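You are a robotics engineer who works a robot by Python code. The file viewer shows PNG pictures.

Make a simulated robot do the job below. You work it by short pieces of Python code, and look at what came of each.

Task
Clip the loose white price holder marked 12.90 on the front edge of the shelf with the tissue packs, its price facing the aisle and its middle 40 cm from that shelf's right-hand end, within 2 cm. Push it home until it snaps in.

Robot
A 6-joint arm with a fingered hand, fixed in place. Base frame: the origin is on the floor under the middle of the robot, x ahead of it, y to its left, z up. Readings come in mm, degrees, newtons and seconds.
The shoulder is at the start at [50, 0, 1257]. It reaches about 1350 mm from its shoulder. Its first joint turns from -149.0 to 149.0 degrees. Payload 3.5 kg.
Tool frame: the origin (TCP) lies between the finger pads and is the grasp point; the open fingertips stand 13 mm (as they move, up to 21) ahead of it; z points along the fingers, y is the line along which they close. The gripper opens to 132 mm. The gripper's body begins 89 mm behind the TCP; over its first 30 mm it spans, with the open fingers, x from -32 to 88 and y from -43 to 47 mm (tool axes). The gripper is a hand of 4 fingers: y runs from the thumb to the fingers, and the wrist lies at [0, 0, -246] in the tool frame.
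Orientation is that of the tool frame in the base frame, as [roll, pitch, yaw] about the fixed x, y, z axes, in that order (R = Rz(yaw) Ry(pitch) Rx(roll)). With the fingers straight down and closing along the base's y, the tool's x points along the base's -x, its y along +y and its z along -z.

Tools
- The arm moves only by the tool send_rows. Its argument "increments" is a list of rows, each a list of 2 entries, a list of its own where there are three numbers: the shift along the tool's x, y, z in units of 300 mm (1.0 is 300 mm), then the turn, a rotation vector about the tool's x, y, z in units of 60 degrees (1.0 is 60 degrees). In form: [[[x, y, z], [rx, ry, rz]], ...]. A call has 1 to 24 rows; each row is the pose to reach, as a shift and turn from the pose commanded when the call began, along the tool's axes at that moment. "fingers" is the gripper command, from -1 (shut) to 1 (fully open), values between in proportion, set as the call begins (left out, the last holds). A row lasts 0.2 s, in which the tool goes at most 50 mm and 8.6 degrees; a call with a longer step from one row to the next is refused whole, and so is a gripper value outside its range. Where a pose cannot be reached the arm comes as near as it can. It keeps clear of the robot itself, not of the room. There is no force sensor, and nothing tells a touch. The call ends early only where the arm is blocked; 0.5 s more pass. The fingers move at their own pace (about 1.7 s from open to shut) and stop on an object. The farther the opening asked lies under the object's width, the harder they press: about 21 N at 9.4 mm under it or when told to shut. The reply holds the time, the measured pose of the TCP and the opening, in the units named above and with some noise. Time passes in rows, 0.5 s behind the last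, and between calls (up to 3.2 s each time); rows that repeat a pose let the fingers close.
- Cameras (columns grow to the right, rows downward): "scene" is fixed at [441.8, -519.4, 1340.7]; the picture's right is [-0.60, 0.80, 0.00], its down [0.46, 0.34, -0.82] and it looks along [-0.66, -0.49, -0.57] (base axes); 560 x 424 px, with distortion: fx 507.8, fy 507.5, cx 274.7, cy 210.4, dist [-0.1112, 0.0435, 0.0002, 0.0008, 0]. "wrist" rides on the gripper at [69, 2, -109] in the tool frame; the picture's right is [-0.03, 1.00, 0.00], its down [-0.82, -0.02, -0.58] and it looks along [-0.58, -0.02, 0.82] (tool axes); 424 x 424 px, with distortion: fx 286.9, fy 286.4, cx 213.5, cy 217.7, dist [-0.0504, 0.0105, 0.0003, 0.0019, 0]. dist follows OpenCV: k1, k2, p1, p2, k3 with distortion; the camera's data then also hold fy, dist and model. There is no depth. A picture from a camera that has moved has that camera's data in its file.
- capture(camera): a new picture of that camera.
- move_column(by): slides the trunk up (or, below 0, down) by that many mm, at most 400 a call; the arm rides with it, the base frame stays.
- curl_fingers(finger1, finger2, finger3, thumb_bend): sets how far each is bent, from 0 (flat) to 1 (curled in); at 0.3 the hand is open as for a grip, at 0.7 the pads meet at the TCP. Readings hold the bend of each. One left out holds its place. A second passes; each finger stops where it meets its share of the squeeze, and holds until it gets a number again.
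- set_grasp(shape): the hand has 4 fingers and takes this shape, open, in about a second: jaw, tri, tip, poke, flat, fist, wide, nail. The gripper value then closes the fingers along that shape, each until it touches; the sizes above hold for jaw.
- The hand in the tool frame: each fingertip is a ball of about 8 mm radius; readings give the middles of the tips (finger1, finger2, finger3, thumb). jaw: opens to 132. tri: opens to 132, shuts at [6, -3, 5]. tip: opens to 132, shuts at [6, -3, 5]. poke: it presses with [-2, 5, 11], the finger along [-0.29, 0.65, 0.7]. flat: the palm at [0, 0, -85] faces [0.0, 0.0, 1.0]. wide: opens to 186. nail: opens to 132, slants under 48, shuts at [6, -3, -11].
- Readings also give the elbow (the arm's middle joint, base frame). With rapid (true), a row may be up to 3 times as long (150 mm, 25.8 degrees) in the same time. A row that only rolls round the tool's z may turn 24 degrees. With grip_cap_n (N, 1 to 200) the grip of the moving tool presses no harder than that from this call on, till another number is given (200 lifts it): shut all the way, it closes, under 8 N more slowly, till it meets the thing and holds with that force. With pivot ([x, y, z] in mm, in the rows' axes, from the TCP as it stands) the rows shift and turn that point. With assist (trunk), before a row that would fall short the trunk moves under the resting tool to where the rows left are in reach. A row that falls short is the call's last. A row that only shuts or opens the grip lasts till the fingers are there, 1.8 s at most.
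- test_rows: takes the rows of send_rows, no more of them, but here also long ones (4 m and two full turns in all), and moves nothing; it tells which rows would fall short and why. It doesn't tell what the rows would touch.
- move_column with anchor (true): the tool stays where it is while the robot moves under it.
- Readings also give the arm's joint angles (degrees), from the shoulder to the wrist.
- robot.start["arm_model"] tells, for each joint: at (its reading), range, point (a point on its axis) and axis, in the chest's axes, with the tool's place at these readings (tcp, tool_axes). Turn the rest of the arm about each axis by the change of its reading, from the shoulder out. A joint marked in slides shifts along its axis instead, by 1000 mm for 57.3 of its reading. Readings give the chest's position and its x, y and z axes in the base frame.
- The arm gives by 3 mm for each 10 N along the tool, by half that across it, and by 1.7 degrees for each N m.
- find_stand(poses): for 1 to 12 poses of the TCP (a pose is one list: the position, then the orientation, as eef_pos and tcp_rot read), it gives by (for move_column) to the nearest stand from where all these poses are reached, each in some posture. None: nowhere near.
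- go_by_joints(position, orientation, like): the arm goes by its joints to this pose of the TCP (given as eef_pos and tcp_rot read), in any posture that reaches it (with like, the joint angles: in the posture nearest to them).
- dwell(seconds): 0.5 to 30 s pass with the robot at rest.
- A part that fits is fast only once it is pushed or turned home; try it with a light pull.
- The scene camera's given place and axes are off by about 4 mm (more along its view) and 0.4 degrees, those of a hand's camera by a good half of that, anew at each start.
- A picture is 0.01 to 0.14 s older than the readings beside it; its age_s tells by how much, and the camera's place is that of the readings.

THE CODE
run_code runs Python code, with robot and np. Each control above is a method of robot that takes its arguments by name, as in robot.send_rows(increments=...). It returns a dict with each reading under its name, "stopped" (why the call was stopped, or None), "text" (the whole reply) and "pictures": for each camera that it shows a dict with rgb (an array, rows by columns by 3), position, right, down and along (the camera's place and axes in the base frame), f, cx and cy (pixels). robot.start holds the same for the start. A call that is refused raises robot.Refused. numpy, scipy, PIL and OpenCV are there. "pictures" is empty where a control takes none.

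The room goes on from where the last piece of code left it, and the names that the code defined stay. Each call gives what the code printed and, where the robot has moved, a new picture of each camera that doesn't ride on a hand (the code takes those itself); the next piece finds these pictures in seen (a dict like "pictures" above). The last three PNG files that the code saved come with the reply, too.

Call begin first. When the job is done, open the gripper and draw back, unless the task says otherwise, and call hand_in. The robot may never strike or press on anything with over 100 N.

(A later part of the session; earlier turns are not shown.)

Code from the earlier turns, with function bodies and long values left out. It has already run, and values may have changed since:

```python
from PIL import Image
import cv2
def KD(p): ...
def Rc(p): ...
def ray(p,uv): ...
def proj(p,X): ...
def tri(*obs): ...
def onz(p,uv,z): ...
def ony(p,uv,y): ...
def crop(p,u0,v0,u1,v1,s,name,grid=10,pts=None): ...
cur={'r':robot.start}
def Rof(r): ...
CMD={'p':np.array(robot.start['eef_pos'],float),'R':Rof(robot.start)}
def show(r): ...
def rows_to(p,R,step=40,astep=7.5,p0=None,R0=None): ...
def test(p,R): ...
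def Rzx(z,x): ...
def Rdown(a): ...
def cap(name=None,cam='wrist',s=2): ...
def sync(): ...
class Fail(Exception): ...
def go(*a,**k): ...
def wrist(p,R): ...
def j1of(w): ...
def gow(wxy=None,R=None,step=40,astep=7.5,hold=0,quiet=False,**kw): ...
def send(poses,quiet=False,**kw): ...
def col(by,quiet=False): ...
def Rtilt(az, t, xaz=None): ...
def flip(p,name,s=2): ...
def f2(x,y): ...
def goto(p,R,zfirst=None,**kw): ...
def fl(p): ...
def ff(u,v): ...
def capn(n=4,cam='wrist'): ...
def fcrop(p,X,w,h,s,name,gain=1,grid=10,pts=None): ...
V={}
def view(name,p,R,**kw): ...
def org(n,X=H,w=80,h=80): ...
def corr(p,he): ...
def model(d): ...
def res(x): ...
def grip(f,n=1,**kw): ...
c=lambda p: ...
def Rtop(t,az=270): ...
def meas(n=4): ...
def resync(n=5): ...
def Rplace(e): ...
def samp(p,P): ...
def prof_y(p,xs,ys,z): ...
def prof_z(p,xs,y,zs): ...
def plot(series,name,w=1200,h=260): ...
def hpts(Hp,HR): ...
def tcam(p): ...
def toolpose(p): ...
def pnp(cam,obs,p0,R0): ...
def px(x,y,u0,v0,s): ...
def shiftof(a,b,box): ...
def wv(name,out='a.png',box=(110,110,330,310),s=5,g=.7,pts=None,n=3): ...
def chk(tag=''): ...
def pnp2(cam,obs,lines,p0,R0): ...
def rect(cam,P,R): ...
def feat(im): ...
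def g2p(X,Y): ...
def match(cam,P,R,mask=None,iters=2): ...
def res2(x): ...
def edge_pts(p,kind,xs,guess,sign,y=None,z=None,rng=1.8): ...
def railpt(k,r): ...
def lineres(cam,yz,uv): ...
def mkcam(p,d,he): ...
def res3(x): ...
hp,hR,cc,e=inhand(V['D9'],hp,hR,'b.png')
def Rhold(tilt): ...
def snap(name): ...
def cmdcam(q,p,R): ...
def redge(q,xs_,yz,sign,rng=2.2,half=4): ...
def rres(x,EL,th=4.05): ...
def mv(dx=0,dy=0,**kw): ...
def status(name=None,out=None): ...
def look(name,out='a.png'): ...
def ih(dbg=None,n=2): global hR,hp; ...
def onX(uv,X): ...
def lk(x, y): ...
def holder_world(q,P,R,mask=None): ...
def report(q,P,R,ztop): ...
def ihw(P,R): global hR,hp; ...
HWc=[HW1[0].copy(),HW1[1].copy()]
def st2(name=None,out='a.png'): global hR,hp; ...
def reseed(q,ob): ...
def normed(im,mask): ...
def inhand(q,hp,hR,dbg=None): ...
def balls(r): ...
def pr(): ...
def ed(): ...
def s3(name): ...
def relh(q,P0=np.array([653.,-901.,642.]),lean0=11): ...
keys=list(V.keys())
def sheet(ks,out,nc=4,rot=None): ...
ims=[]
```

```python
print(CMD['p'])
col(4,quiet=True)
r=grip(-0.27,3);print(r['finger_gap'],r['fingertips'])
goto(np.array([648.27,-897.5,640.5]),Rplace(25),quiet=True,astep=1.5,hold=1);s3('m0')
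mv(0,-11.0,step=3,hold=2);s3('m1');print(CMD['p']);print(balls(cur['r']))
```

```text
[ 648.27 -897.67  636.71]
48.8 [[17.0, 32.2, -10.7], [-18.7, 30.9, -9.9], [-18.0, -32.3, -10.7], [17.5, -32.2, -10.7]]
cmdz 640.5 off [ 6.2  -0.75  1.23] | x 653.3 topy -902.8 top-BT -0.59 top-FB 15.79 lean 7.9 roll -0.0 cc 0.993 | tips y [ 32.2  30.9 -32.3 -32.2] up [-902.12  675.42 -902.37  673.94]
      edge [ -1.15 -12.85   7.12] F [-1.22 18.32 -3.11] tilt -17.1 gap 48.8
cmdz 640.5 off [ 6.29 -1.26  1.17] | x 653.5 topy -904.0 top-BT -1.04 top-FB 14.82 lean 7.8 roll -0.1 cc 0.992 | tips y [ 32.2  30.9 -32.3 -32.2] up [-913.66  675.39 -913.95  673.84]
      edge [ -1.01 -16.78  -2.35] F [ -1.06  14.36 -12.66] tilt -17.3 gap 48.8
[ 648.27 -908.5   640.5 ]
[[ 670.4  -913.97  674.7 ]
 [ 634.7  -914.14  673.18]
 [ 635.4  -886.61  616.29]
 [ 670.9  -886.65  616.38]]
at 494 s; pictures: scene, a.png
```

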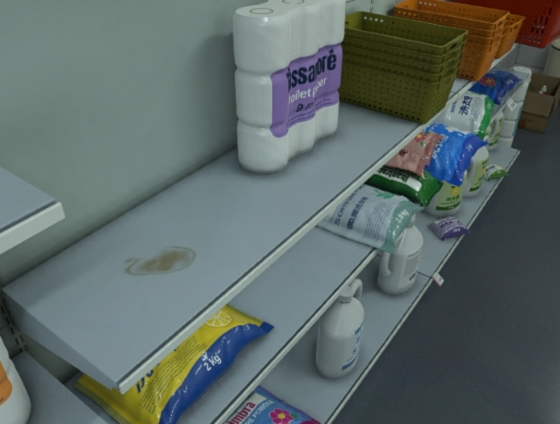

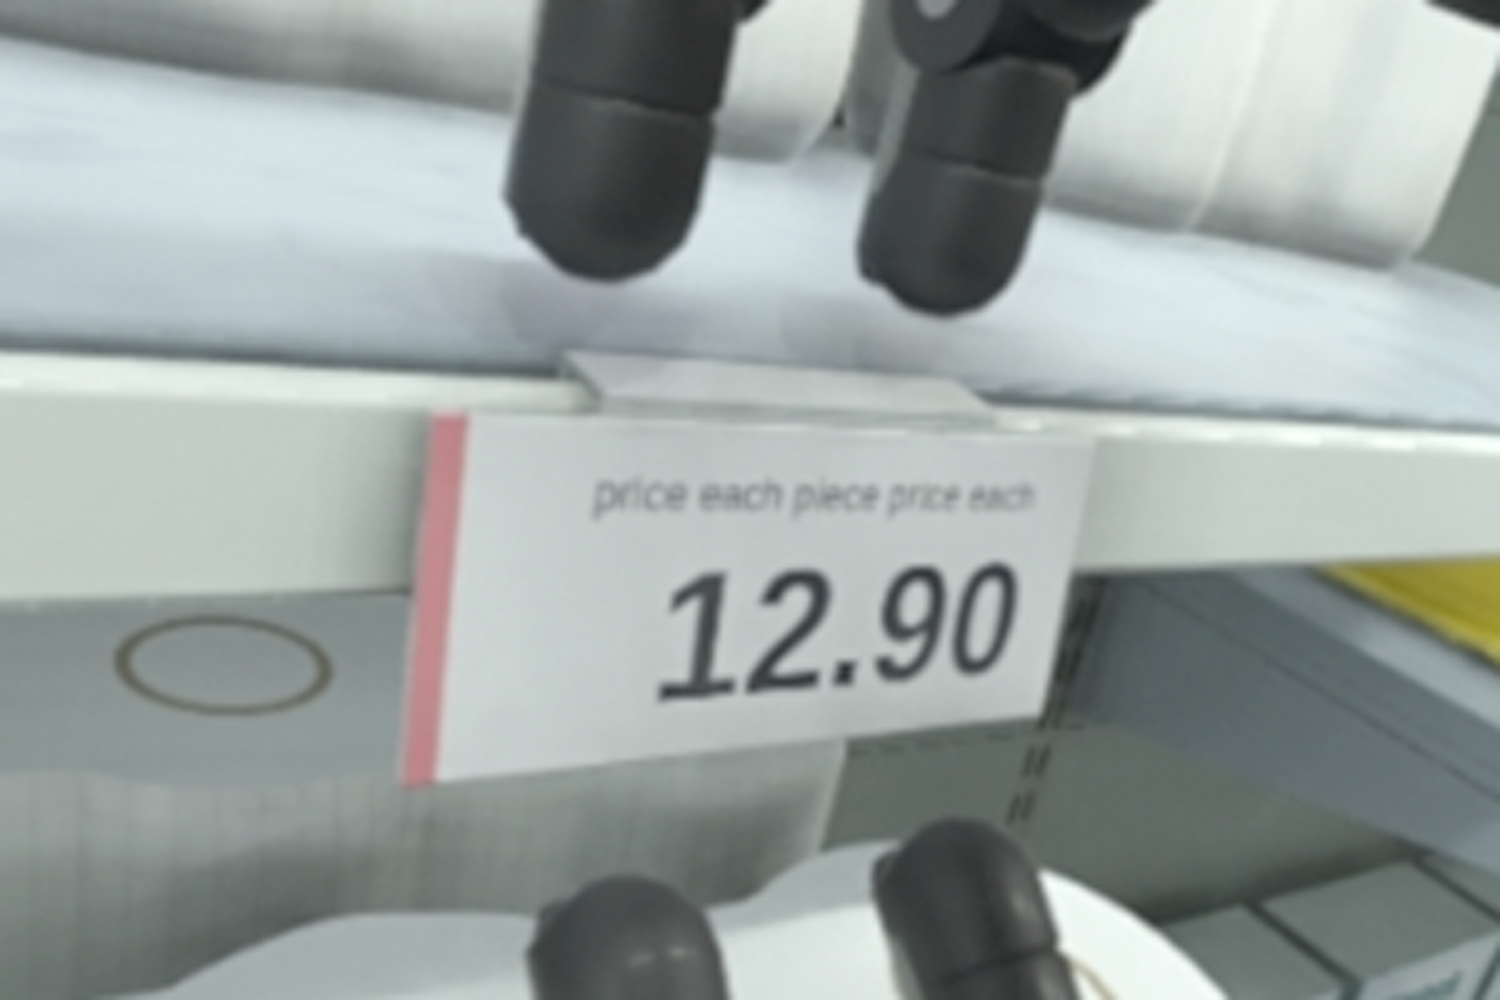

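```python
mv(-0.5,-0.7,hold=1);s3('m2')
r=grip(-1,10,grip_cap_n=5);s3('m3');print(r['fingertips'])
```

```text
cmdz 640.5 off [ 6.   -1.09  0.66] | x 653.5 topy -904.1 top-BT -0.98 top-FB 14.86 lean 7.9 roll 0.0 cc 0.992 | tips y [ 32.2  30.9 -32.3 -32.2] up [-914.24  674.84 -914.52  673.36]
      edge [ -0.24 -16.96  -2.75] F [ -0.28  14.19 -13.04] tilt -17.2 gap 48.8
cmdz 640.5 off [ 5.66 -1.42  1.92] | x 653.1 topy -904.7 top-BT -1.14 top-FB 14.58 lean 7.3 roll 0.3 cc 0.989 | tips y [ 23.6  23.8 -20.  -22.7] up [-910.19  668.66 -910.61  668.73]
      edge [ -0.38 -17.39  -1.99] F [ -0.21  13.66 -12.58] tilt -17.8 gap 29.0
[[17.9, 23.6, -11.5], [-18.0, 23.8, -11.2], [-18.2, -20.0, -11.3], [18.5, -22.7, -10.8]]
at 498 s; pictures: scene, a.png
```

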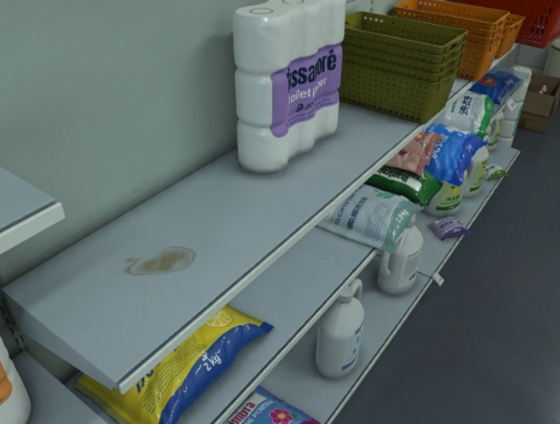

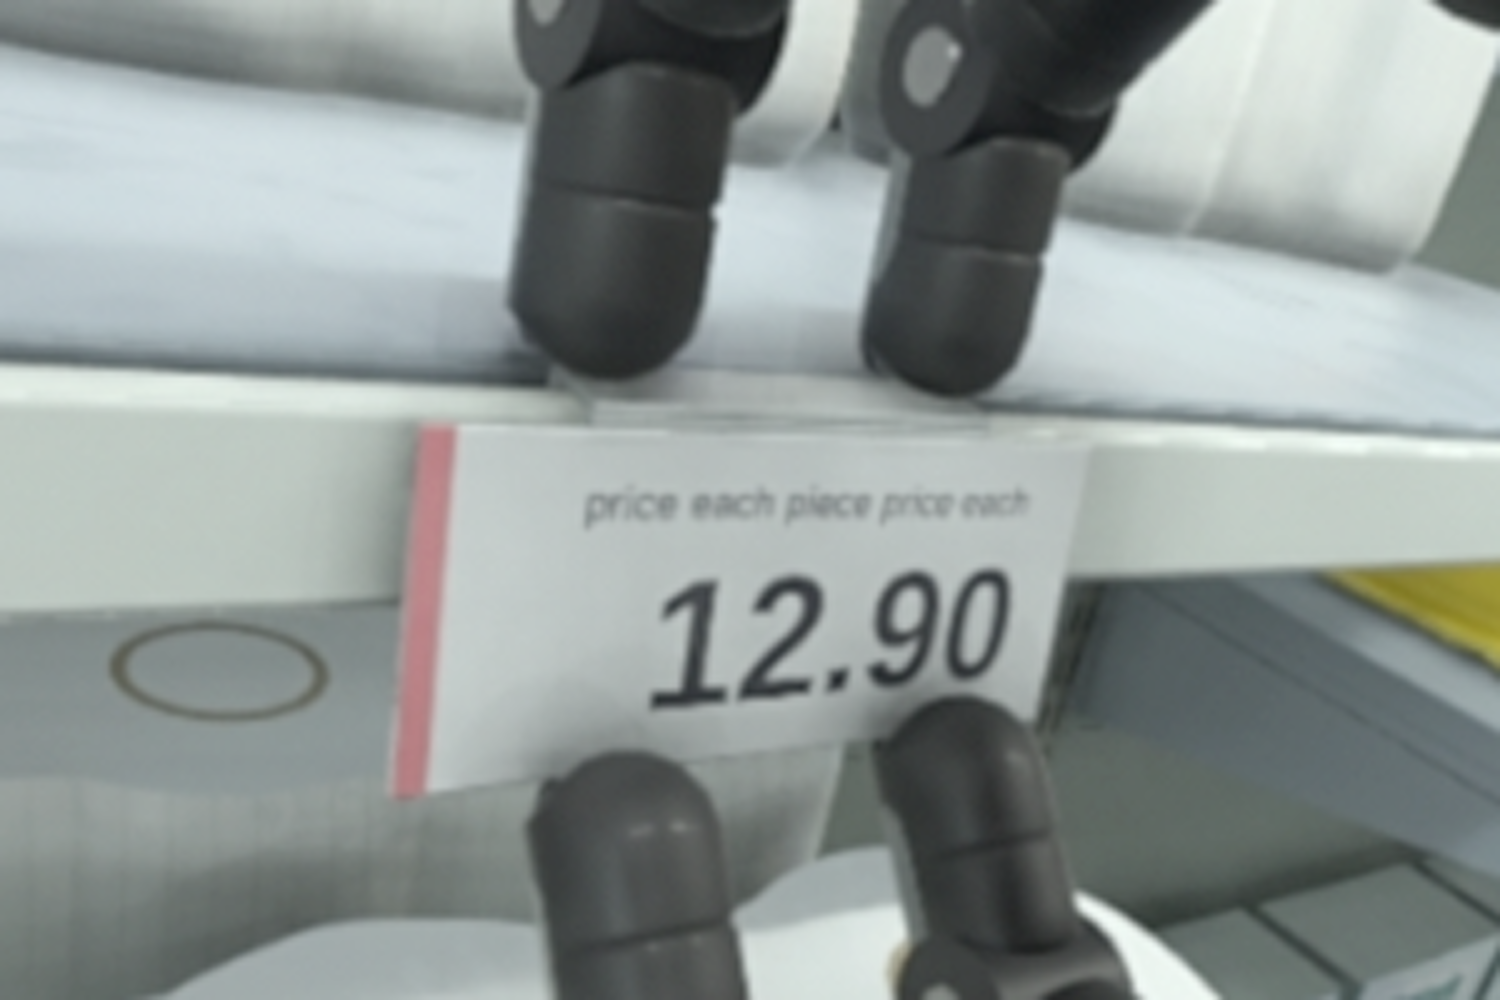

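```python
def s4(name):
    q=V[name]=capn(3);tp,tR=toolpose(q);cam=c(q)
    global hp,hR
    best=None
    for g in ((hp,hR),(tR.T@(HWc[0]-tp),tR.T@HWc[1])):
        for dy in (0,-1.2,1.2,-2.4,2.4):
            try:
                a=inhand(q,g[0]+[0,dy,0],g[1])
                if best is None or a[2]>best[2]+.002:best=a
                if a[2]>.985:break
            except Exception: pass
        if best is not None and best[2]>.985:break
    hp,hR,cc,_=best;P,R=tp+tR@hp,tR@hR;HWc[:]=[P,R]
    hook=P+R@[0,15,0];dy=hook[1]+904.0
    def edge(yz,sign,xs): return np.array([ony(cam,uv,yz[0])[2] for uv in redge(q,xs,yz,sign,half=3,rng=2.6)])
    zl=edge((-909.3+dy,657.6-dy*-.4),-1,[698,706,714,722]);zr=edge((-909.3+dy,657.6+dy*.4),-1,[600,590,580])
    bt=hook[2]-(np.nanmedian(zl)*.52+np.nanmedian(zr)*.48)
    e=hp+hR@[0,-15,-.6];f=hp+hR@[0,17.8,0];tips=np.array(cur['r']['fingertips'])
    print('cmd y %.1f z %.1f | h %.2f  h-cmd %.2f | x %.1f y %.1f lean %.1f roll %.1f cc %.3f| edge %.2f %.2f F %.2f %.2f tilt %.1f |'%(CMD['p'][1],CMD['p'][2],bt+.9,bt+.9-(CMD['p'][2]-640),P[0],hook[1],np.degrees(np.arcsin(-R[1,1])),np.degrees(np.arcsin(R[2,0])),cc,e[1],e[2],f[1],f[2],np.degrees(np.arcsin(hR[2,1]))),tips[:,1])
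    im=np.clip((q['rgb']/255.)**.75*290,0,255).astype(np.uint8)[60:360,130:330]
    Image.fromarray(np.rot90(cv2.resize(im,None,fx=4,fy=4,interpolation=cv2.INTER_CUBIC))).save('a.png')
    return dict(h=bt+.9,e=e,f=f,tilt=np.degrees(np.arcsin(hR[2,1])),y=hook[1])
d0=s4('m4')
for i in range(7):
    col(.6,quiet=True);d=s4(f'm5_{i}')
    if d['e'][2]>-1.0 or d['e'][1]<d0['e'][1]-1.0 or d['h']>2: break
```

```text
cmd y -909.2 z 640.5 | h -0.02  h-cmd -0.52 | x 653.1 y -904.7 lean 7.4 roll 0.3 cc 0.988| edge -17.39 -1.99 F 13.67 -12.56 tilt -17.7 | [ 23.6  23.8 -20.  -22.7]
cmd y -909.2 z 641.1 | h -0.03  h-cmd -1.13 | x 653.1 y -904.7 lean 7.3 roll 0.3 cc 0.989| edge -17.40 -1.99 F 13.66 -12.56 tilt -17.8 | [ 23.6  23.8 -20.  -22.7]
cmd y -909.2 z 641.7 | h 0.07  h-cmd -1.63 | x 653.3 y -904.5 lean 7.3 roll 0.2 cc 0.989| edge -17.50 -2.13 F 13.55 -12.70 tilt -17.7 | [ 23.6  23.8 -20.  -22.7]
cmd y -909.2 z 642.3 | h 0.11  h-cmd -2.19 | x 653.3 y -904.3 lean 7.3 roll 0.2 cc 0.989| edge -17.58 -2.31 F 13.48 -12.87 tilt -17.7 | [ 23.5  22.5 -20.  -22.7]
cmd y -909.2 z 642.9 | h 0.27  h-cmd -2.63 | x 652.7 y -904.0 lean 7.0 roll 0.4 cc 0.988| edge -18.27 -1.94 F 12.72 -12.69 tilt -18.1 | [ 23.5  22.5 -21.8 -22.7]
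cmd y -909.2 z 643.5 | h 0.26  h-cmd -3.24 | x 652.7 y -904.0 lean 7.0 roll 0.4 cc 0.988| edge -18.27 -1.89 F 12.72 -12.64 tilt -18.1 | [ 22.1  22.5 -21.8 -22.7]
cmd y -909.2 z 644.1 | h 0.37  h-cmd -3.73 | x 651.6 y -902.3 lean 7.0 roll 0.4 cc 0.988| edge -18.45 -1.86 F 12.56 -12.56 tilt -18.0 | [ 22.1  21.5 -21.8 -22.7]
at 502 s; pictures: scene, a.png
```

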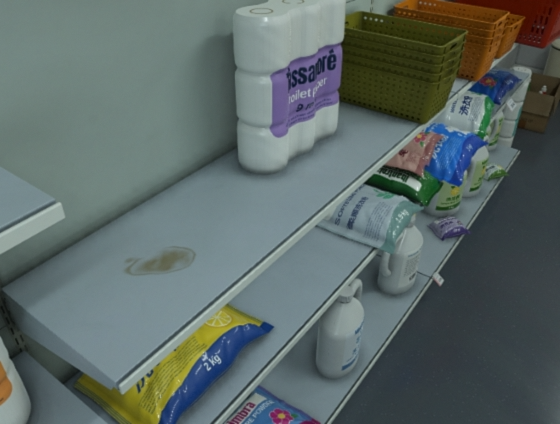

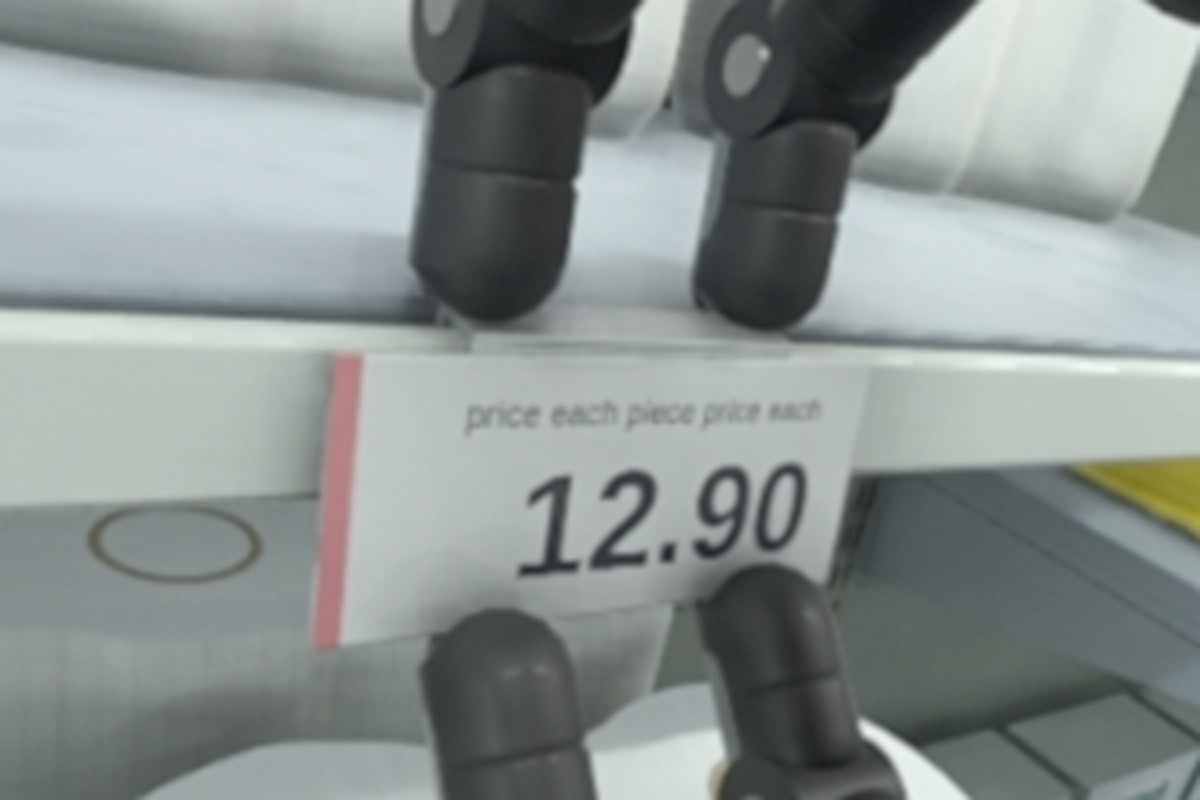

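```python
col(-1.5,quiet=True);s4('m6_0')
col(-1.5,quiet=True);s4('m6_1')
# turn 1 degree at a time about the hook, moving hand out a little
piv=np.array([0,13,-12.])
P0=CMD['p']+CMD['R']@piv
for ee in (25.5,26,26.5,27,27.5,28):
    R=Rplace(ee);p=P0-R@piv+[0,(ee-25)*.3,0]
    goto(p,R,zfirst=False,quiet=True)
    d=s4(f'm7_{ee}')
    if d['e'][2]>-1.0: break
```

```text
cmd y -909.2 z 642.6 | h 0.55  h-cmd -2.05 | x 651.7 y -902.2 lean 7.2 roll 0.5 cc 0.988| edge -18.34 -1.91 F 12.68 -12.59 tilt -17.9 | [ 22.1  21.5 -21.8 -22.7]
cmd y -909.2 z 641.1 | h 0.19  h-cmd -0.91 | x 653.4 y -903.7 lean 8.2 roll 0.8 cc 0.990| edge -17.40 -2.28 F 13.85 -12.26 tilt -16.7 | [ 23.5  24.1 -19.6 -21.6]
cmd y -908.9 z 641.1 | h 0.34  h-cmd -0.71 | x 654.4 y -904.0 lean 9.9 roll 0.9 cc 0.990| edge -17.03 -2.60 F 14.38 -12.08 tilt -15.8 | [ 23.5  24.1 -19.9 -22.5]
cmd y -908.6 z 641.0 | h 0.36  h-cmd -0.65 | x 652.3 y -903.4 lean 10.3 roll 0.8 cc 0.989| edge -17.52 -2.79 F 13.87 -12.29 tilt -15.8 | [ 21.6  24.1 -19.3 -22.7]
cmd y -908.3 z 641.0 | h 0.44  h-cmd -0.53 | x 653.2 y -904.0 lean 11.3 roll 0.9 cc 0.988| edge -16.91 -3.08 F 14.63 -12.09 tilt -14.9 | [ 22.5  24.1 -17.6 -20.2]
cmd y -908.0 z 640.9 | h 0.50  h-cmd -0.42 | x 652.8 y -904.3 lean 12.1 roll 1.0 cc 0.988| edge -17.21 -2.92 F 14.31 -12.00 tilt -15.0 | [ 21.9  23.4 -18.9 -20.2]
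cmd y -907.7 z 640.9 | h 0.49  h-cmd -0.39 | x 652.5 y -903.4 lean 12.5 roll 1.1 cc 0.990| edge -17.37 -2.74 F 14.12 -11.90 tilt -15.2 | [ 22.7  23.3 -17.8 -20.2]
cmd y -907.4 z 640.8 | h 0.51  h-cmd -0.33 | x 652.5 y -903.5 lean 13.1 roll 1.0 cc 0.989| edge -17.16 -2.71 F 14.42 -11.58 tilt -14.6 | [ 22.4  23.3 -17.8 -20.2]
at 510 s; pictures: scene, a.png
```

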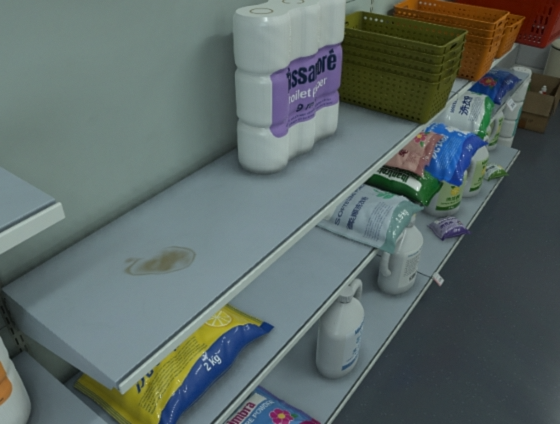

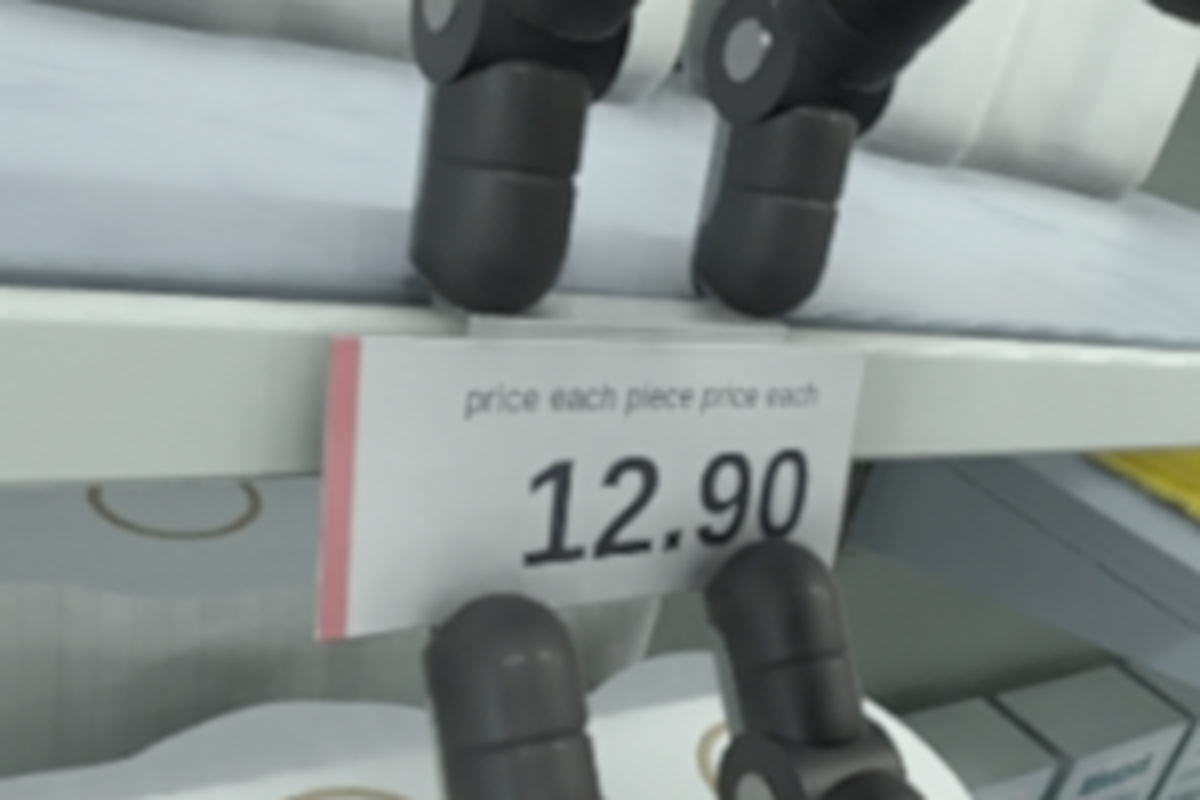

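```python
d0=d
for i in range(6):
    col(.6,quiet=True);d=s4(f'm8_{i}')
    if d['e'][2]>-1.0 or d['e'][1]<d0['e'][1]-1.0 or d['h']>2.2: break
```

```text
cmd y -907.4 z 641.4 | h 0.14  h-cmd -1.31 | x 655.0 y -903.4 lean 12.9 roll -0.1 cc 0.987| edge -18.03 -2.62 F 13.44 -11.91 tilt -15.4 | [ 21.4  21.9 -19.7 -20.2]
cmd y -907.4 z 642.0 | h 0.18  h-cmd -1.86 | x 654.7 y -903.6 lean 13.4 roll -0.0 cc 0.988| edge -17.95 -2.52 F 13.58 -11.55 tilt -14.9 | [ 21.4  21.9 -19.7 -21.1]
cmd y -907.4 z 642.6 | h 0.32  h-cmd -2.32 | x 653.9 y -903.2 lean 13.2 roll 0.3 cc 0.988| edge -18.07 -2.63 F 13.49 -11.58 tilt -14.8 | [ 21.4  22.5 -19.7 -21.4]
cmd y -907.4 z 643.2 | h 0.41  h-cmd -2.83 | x 653.9 y -903.2 lean 13.5 roll 0.3 cc 0.987| edge -18.11 -2.74 F 13.49 -11.55 tilt -14.5 | [ 21.4  22.5 -19.7 -21.8]
cmd y -907.4 z 643.8 | h 2.08  h-cmd -1.76 | x 654.4 y -903.9 lean 13.4 roll 0.5 cc 0.988| edge -18.35 -2.45 F 13.19 -11.48 tilt -14.9 | [ 21.4  22.5 -19.7 -21.8]
at 513 s; pictures: scene, a.png
```

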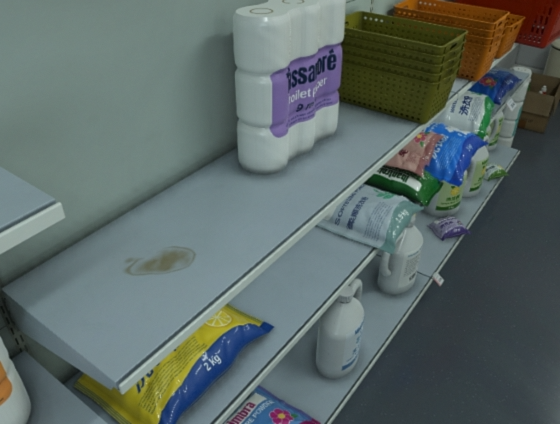

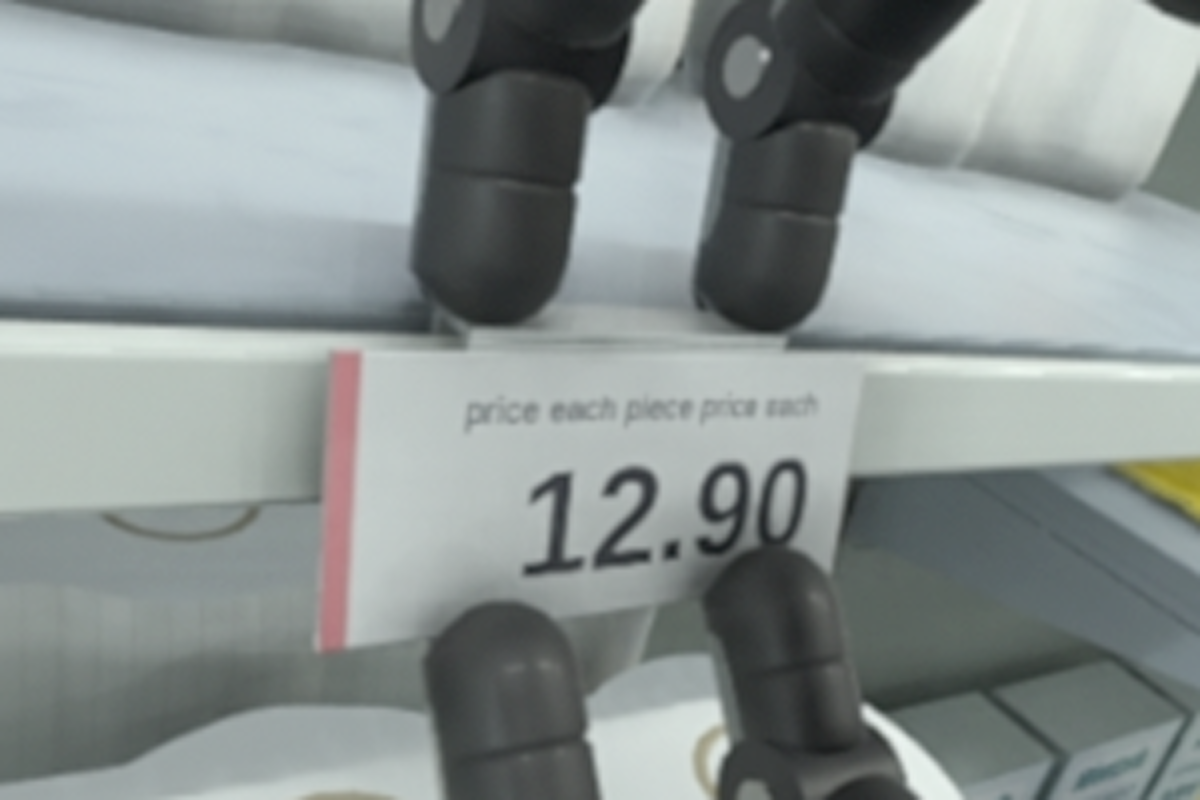

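```python
r=grip(-0.27,4,grip_cap_n=200);s4('n0')
cur['r']=robot.dwell(seconds=.5);s4('n1')
```

```text
cmd y -907.4 z 643.8 | h -0.22  h-cmd -4.06 | x 654.0 y -903.9 lean 7.9 roll 0.0 cc 0.991| edge -19.43 1.55 F 11.11 -10.45 tilt -20.4 | [ 32.5  31.7 -31.4 -31.8]
cmd y -907.4 z 643.8 | h -0.22  h-cmd -4.06 | x 654.0 y -903.9 lean 7.9 roll 0.0 cc 0.991| edge -19.42 1.57 F 11.11 -10.42 tilt -20.4 | [ 32.5  31.7 -31.4 -31.8]
at 515 s; pictures: scene, a.png
```

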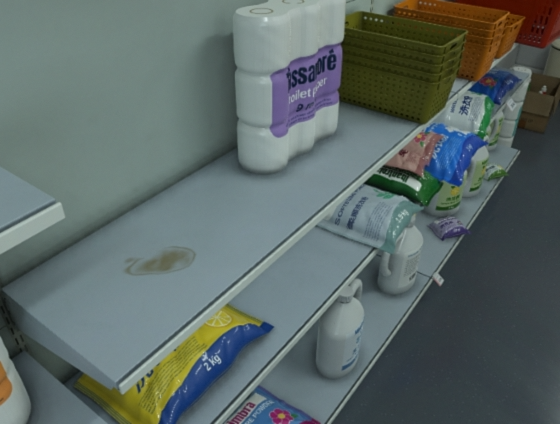

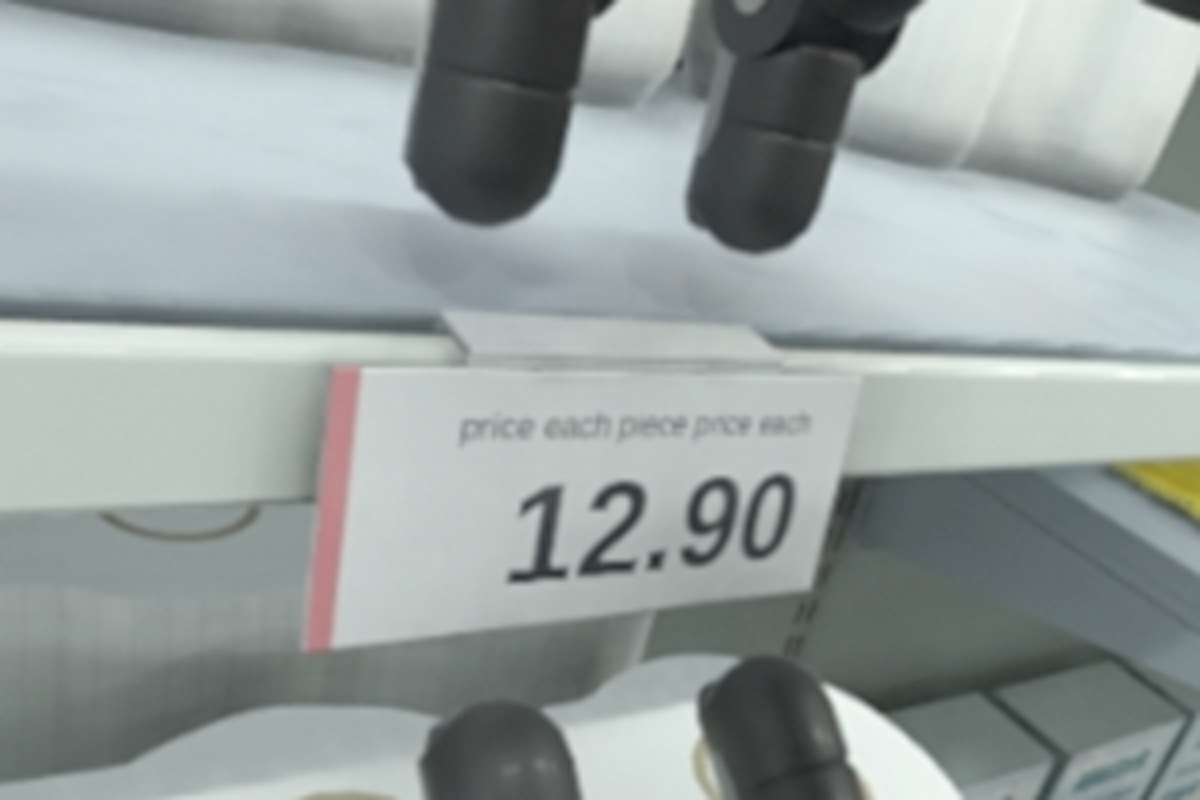

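```python
goto(np.array([648.3,-909.8,640.3]),Rplace(25),zfirst=False,quiet=True,astep=1.5,hold=1);s4('n2')
print(cur['r']['finger_gap'])
```

```text
cmd y -909.8 z 640.3 | h -0.05  h-cmd -0.35 | x 653.3 y -903.5 lean 7.8 roll -0.1 cc 0.992| edge -15.88 -2.87 F 15.28 -13.14 tilt -17.2 | [ 32.5  31.7 -31.4 -31.8]
48.5
at 516 s; pictures: scene, a.png
```

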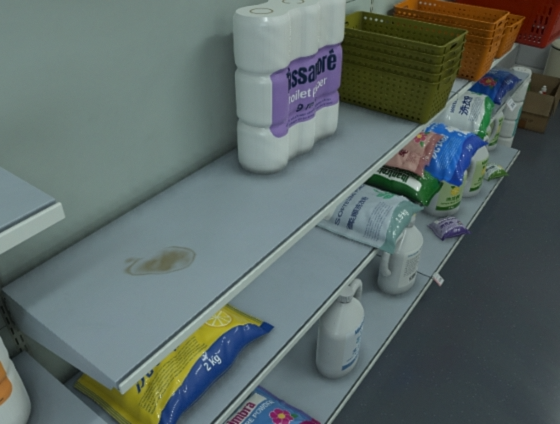

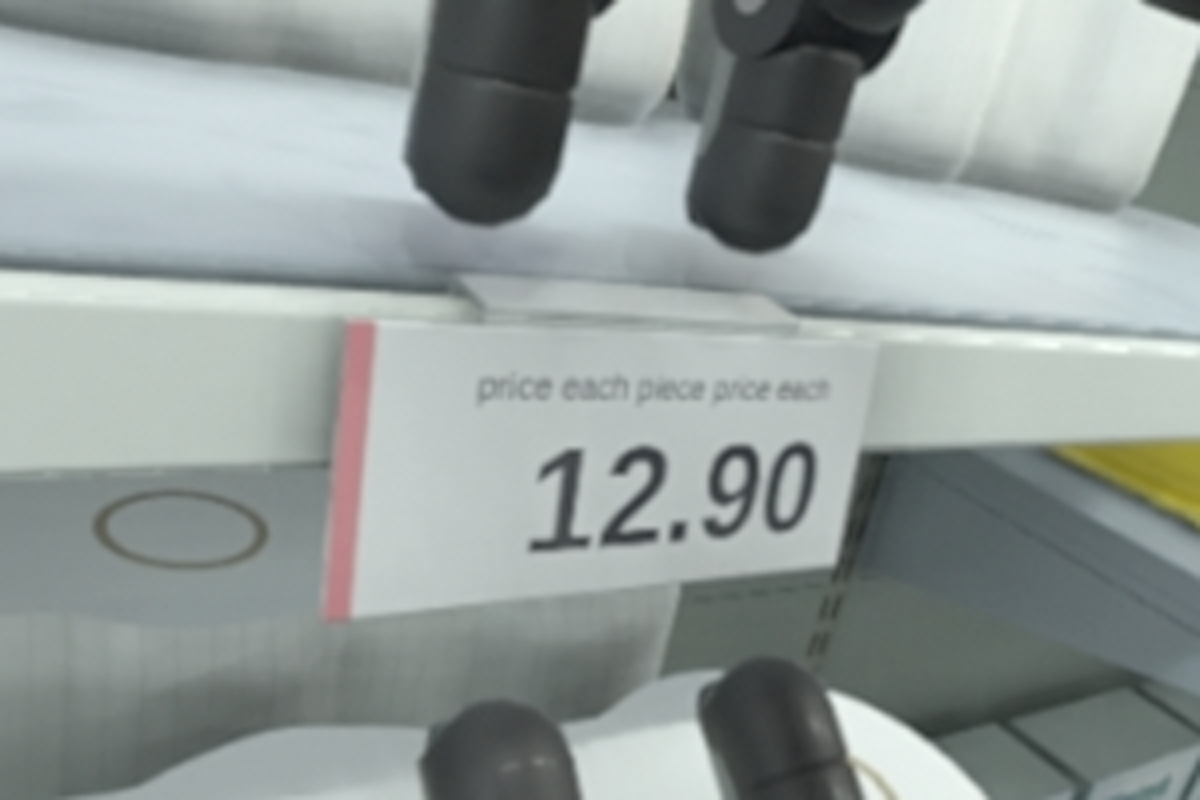

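```python
mv(0,-0.8,hold=1);col(.6,quiet=True);s4('n3')
r=grip(-1,10,grip_cap_n=5);d0=s4('n4');print(r['fingertips'])
for i in range(8):
    col(.6,quiet=True);d=s4(f'n5_{i}')
    if d['e'][2]>-1.0 or d['e'][1]<d0['e'][1]-1.0 or d['h']>2.5: break
```

```text
cmd y -910.6 z 640.9 | h -0.11  h-cmd -1.01 | x 653.2 y -903.4 lean 7.8 roll 0.0 cc 0.992| edge -16.69 -3.11 F 14.46 -13.40 tilt -17.2 | [ 32.5  31.7 -31.4 -31.8]
cmd y -910.6 z 640.9 | h -0.01  h-cmd -0.91 | x 653.3 y -902.7 lean 7.1 roll 0.1 cc 0.990| edge -17.26 -2.36 F 13.77 -12.99 tilt -17.9 | [ 24.2  23.9 -20.1 -22.4]
[[17.6, 24.2, -11.4], [-18.2, 23.9, -11.1], [-18.1, -20.1, -10.8], [17.6, -22.4, -12.0]]
cmd y -910.6 z 641.5 | h -0.02  h-cmd -1.52 | x 653.3 y -902.6 lean 7.1 roll 0.1 cc 0.990| edge -17.26 -2.37 F 13.78 -12.99 tilt -17.8 | [ 24.2  23.9 -20.1 -22.4]
cmd y -910.6 z 642.1 | h 0.05  h-cmd -2.05 | x 653.4 y -903.8 lean 7.1 roll 0.2 cc 0.990| edge -17.48 -1.94 F 13.54 -12.61 tilt -17.9 | [ 22.4  23.1 -20.1 -23.1]
cmd y -910.6 z 642.7 | h 0.10  h-cmd -2.60 | x 653.4 y -903.8 lean 6.9 roll 0.3 cc 0.989| edge -17.87 -1.68 F 13.13 -12.42 tilt -18.1 | [ 22.4  23.1 -20.1 -23.1]
cmd y -910.6 z 643.3 | h 0.14  h-cmd -3.16 | x 651.8 y -903.6 lean 6.9 roll 0.2 cc 0.989| edge -17.92 -1.70 F 13.07 -12.47 tilt -18.1 | [ 22.4  23.1 -20.1 -23.1]
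cmd y -910.6 z 643.9 | h 0.27  h-cmd -3.63 | x 651.9 y -903.5 lean 7.0 roll 0.2 cc 0.989| edge -18.16 -1.78 F 12.85 -12.49 tilt -18.0 | [ 22.4  23.1 -20.1 -23.1]
cmd y -910.6 z 644.5 | h 2.50  h-cmd -2.00 | x 653.1 y -903.9 lean 6.6 roll 0.1 cc 0.989| edge -18.13 -1.70 F 12.78 -12.67 tilt -18.5 | [ 22.   23.1 -20.1 -23.1]
cmd y -910.6 z 645.1 | h 2.33  h-cmd -2.77 | x 653.1 y -903.8 lean 6.8 roll 0.2 cc 0.990| edge -18.00 -1.80 F 12.96 -12.65 tilt -18.3 | [ 22.   23.1 -20.1 -23.1]
cmd y -910.6 z 645.7 | h 2.60  h-cmd -3.10 | x 652.8 y -903.1 lean 6.8 roll 0.2 cc 0.990| edge -17.95 -1.76 F 13.05 -12.49 tilt -18.0 | [ 22.   23.1 -20.1 -23.1]
at 524 s; pictures: scene, a.png
```

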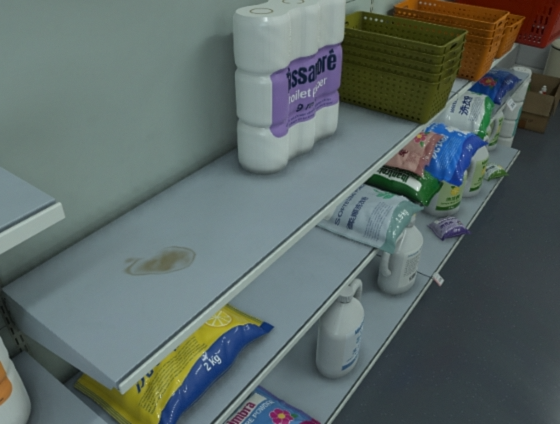

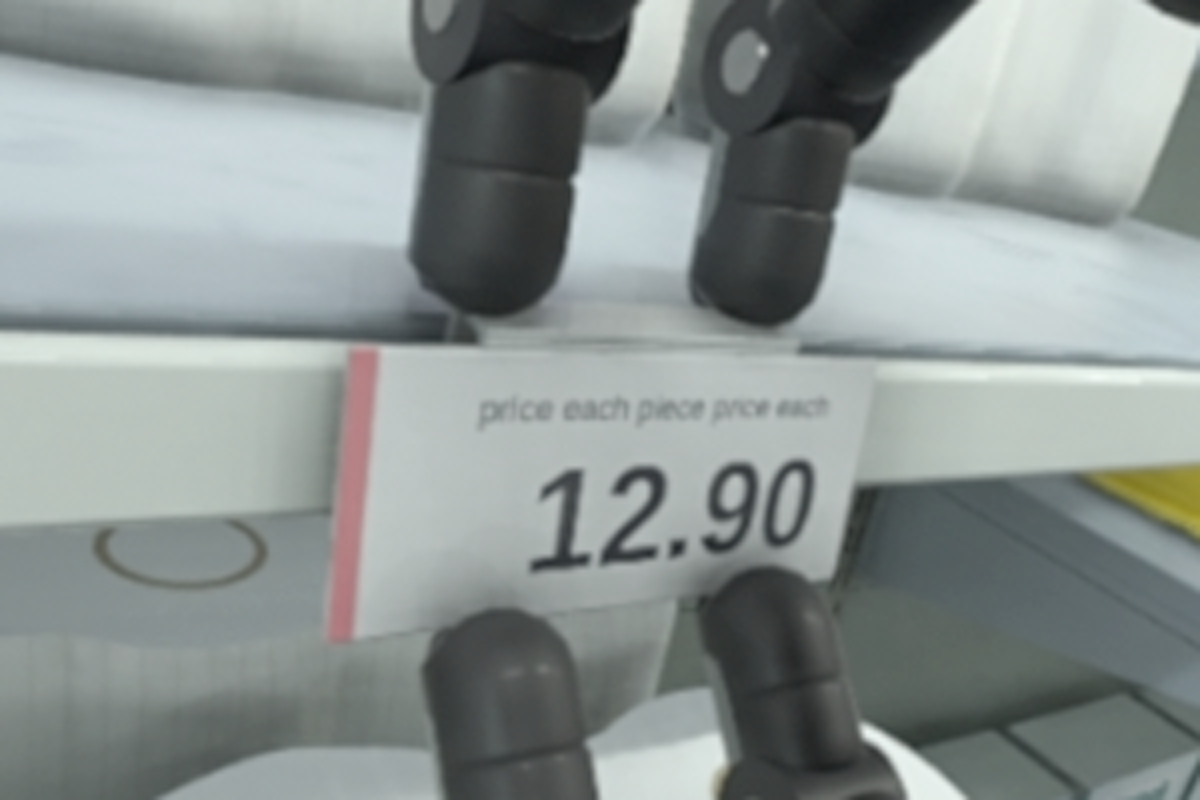

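```python
piv=np.array([0,13,-12.])
P0=CMD['p']+CMD['R']@piv
for ee in (25.5,26,26.5,27):
    R=Rplace(ee);p=P0-R@piv+[0,(ee-25)*.6,0]
    goto(p,R,zfirst=True,quiet=True)
    d=s4(f'n6_{ee}')
    if d['e'][2]>-1.0: raise Fail()
for i in range(4):
    col(2,quiet=True);d=s4(f'n7_{i}')
    if d['e'][2]>-1.3: raise Fail()
```

```text
cmd y -910.2 z 645.7 | h 4.43  h-cmd -1.23 | x 652.9 y -903.7 lean 7.4 roll 0.4 cc 0.990| edge -17.95 -1.78 F 13.09 -12.39 tilt -17.8 | [ 22.   23.1 -20.1 -23.1]
cmd y -909.7 z 645.6 | h 4.37  h-cmd -1.24 | x 652.6 y -904.1 lean 10.0 roll 0.1 cc 0.990| edge -17.61 -2.33 F 13.73 -12.03 tilt -16.1 | [ 23.   23.1 -19.9 -22.5]
cmd y -909.3 z 645.6 | h 4.23  h-cmd -1.34 | x 652.9 y -904.1 lean 10.7 roll -0.0 cc 0.990| edge -17.57 -2.32 F 13.82 -11.84 tilt -15.8 | [ 23.   23.1 -19.9 -22.5]
cmd y -908.8 z 645.5 | h 3.95  h-cmd -1.57 | x 652.8 y -903.0 lean 11.3 roll -0.1 cc 0.990| edge -17.57 -2.33 F 13.83 -11.84 tilt -15.8 | [ 23.   23.1 -19.9 -22.5]
cmd y -908.8 z 647.5 | h 5.13  h-cmd -2.39 | x 653.5 y -903.9 lean 11.1 roll -0.3 cc 0.990| edge -17.66 -2.17 F 13.67 -11.90 tilt -16.2 | [ 23.   23.1 -19.9 -22.5]
cmd y -908.8 z 649.5 | h 7.64  h-cmd -1.88 | x 653.4 y -903.9 lean 11.1 roll -0.3 cc 0.990| edge -17.66 -2.15 F 13.68 -11.87 tilt -16.2 | [ 23.   23.1 -19.9 -22.5]
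cmd y -908.8 z 651.5 | h 9.10  h-cmd -2.42 | x 653.8 y -904.6 lean 11.0 roll -0.4 cc 0.990| edge -17.66 -2.15 F 13.67 -11.86 tilt -16.2 | [ 23.   23.1 -19.9 -22.5]
cmd y -908.8 z 653.5 | h 11.51  h-cmd -2.01 | x 653.5 y -904.4 lean 11.1 roll -0.3 cc 0.990| edge -17.66 -2.14 F 13.68 -11.84 tilt -16.2 | [ 23.   23.1 -19.9 -22.5]
at 531 s; pictures: scene, a.png
```

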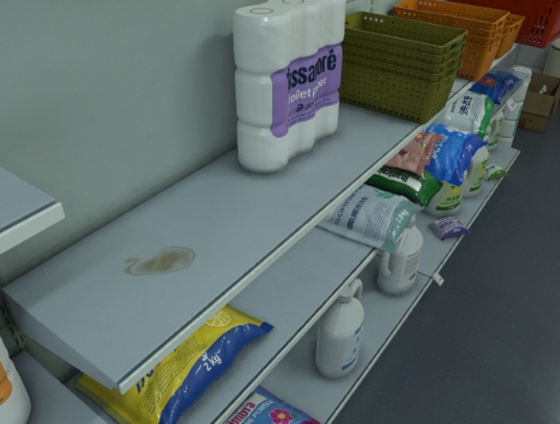

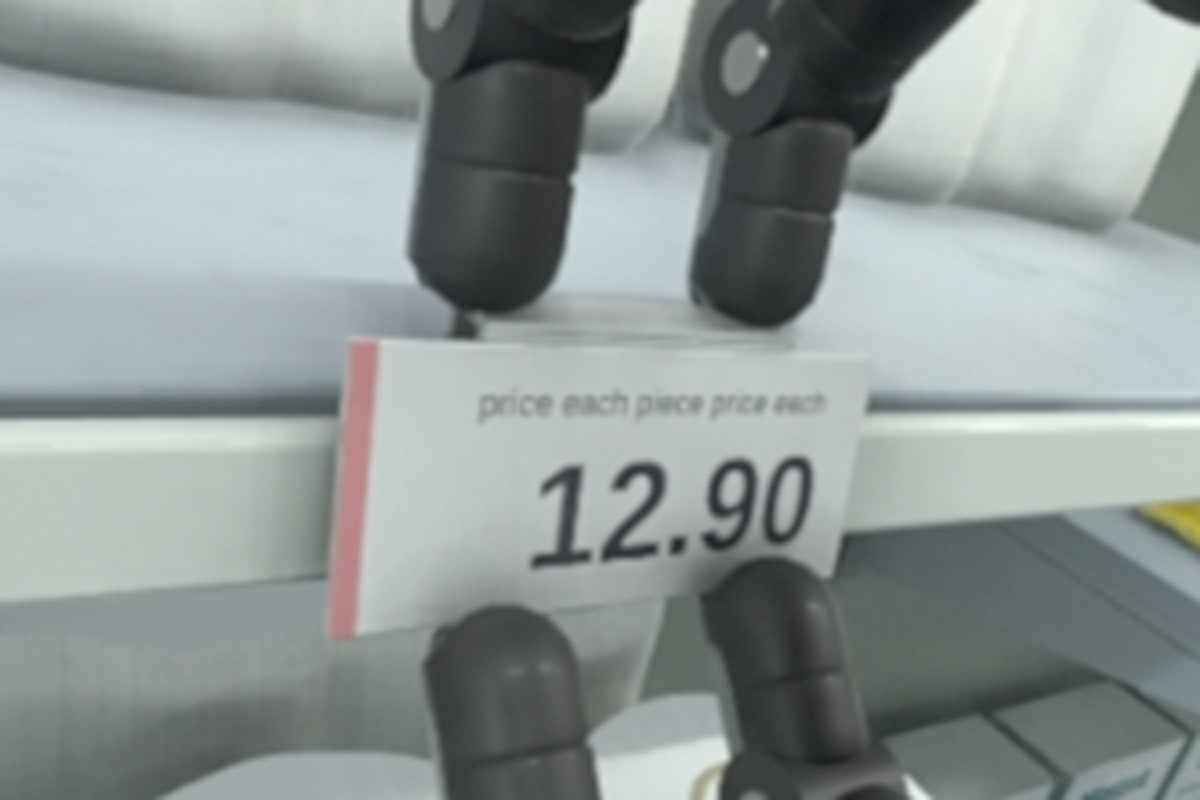

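```python
col(20,quiet=True);d=s4('n8')
col(-20,quiet=True);d0=s4('n9')
for i in range(8):
    col(-1.5,quiet=True);d=s4(f'n10_{i}')
    if np.linalg.norm(d['e']-d0['e'])>.6 or abs(d['tilt']-d0['tilt'])>1.8: print('shift');break
    if d['h']<3.2: break
```

```text
cmd y -908.8 z 673.5 | h 31.29  h-cmd -2.23 | x 652.9 y -904.2 lean 11.1 roll -0.3 cc 0.990| edge -17.65 -2.12 F 13.68 -11.82 tilt -16.2 | [ 23.   23.1 -19.9 -22.5]
cmd y -908.8 z 653.5 | h 11.96  h-cmd -1.57 | x 653.5 y -903.7 lean 11.2 roll -0.3 cc 0.990| edge -17.66 -2.11 F 13.68 -11.81 tilt -16.2 | [ 23.   23.1 -19.9 -22.5]
cmd y -908.8 z 652.0 | h 12.01  h-cmd -0.01 | x 653.4 y -903.7 lean 11.2 roll -0.3 cc 0.990| edge -17.66 -2.12 F 13.68 -11.82 tilt -16.1 | [ 23.   23.1 -19.9 -22.5]
cmd y -908.8 z 650.5 | h 9.56  h-cmd -0.96 | x 653.1 y -903.9 lean 11.2 roll -0.5 cc 0.990| edge -17.69 -2.22 F 13.64 -11.93 tilt -16.2 | [ 23.   23.1 -19.9 -22.5]
cmd y -908.8 z 649.0 | h 8.10  h-cmd -0.92 | x 652.1 y -903.6 lean 11.4 roll -0.1 cc 0.990| edge -17.42 -2.43 F 13.97 -11.96 tilt -15.8 | [ 23.   23.1 -19.9 -22.5]
cmd y -908.8 z 647.5 | h 3.15  h-cmd -4.37 | x 653.1 y -902.6 lean 8.8 roll 1.3 cc 0.984| edge -19.57 -0.45 F 11.34 -11.41 tilt -18.5 | [ 19.7  20.5 -21.4 -19.3]
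shift
at 535 s; pictures: scene, a.png
```

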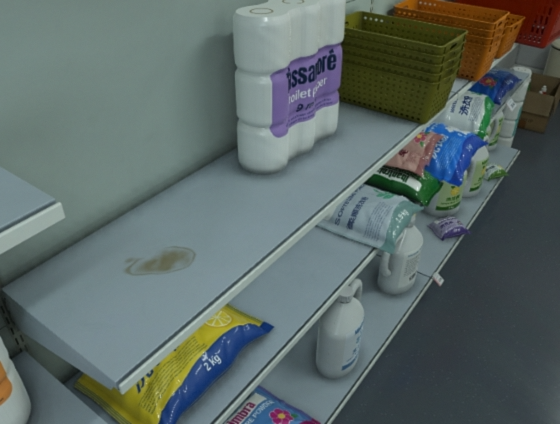

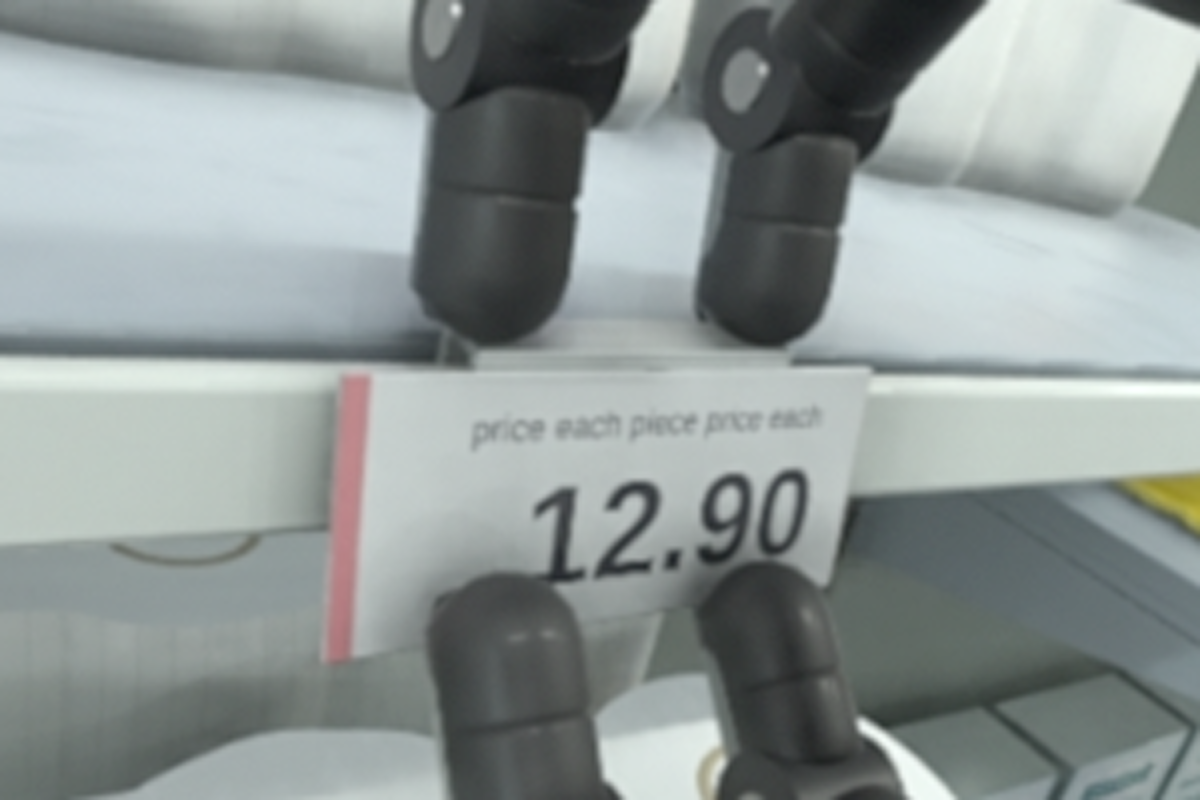

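```python
r=grip(-0.27,4,grip_cap_n=200);s4('n11')
```

```text
cmd y -908.8 z 647.5 | h -0.16  h-cmd -7.68 | x 653.4 y -903.2 lean 8.3 roll 0.1 cc 0.991| edge -22.27 2.28 F 8.56 -8.94 tilt -18.9 | [ 31.8  32.1 -32.7 -31.9]
at 537 s; pictures: scene, a.png
```

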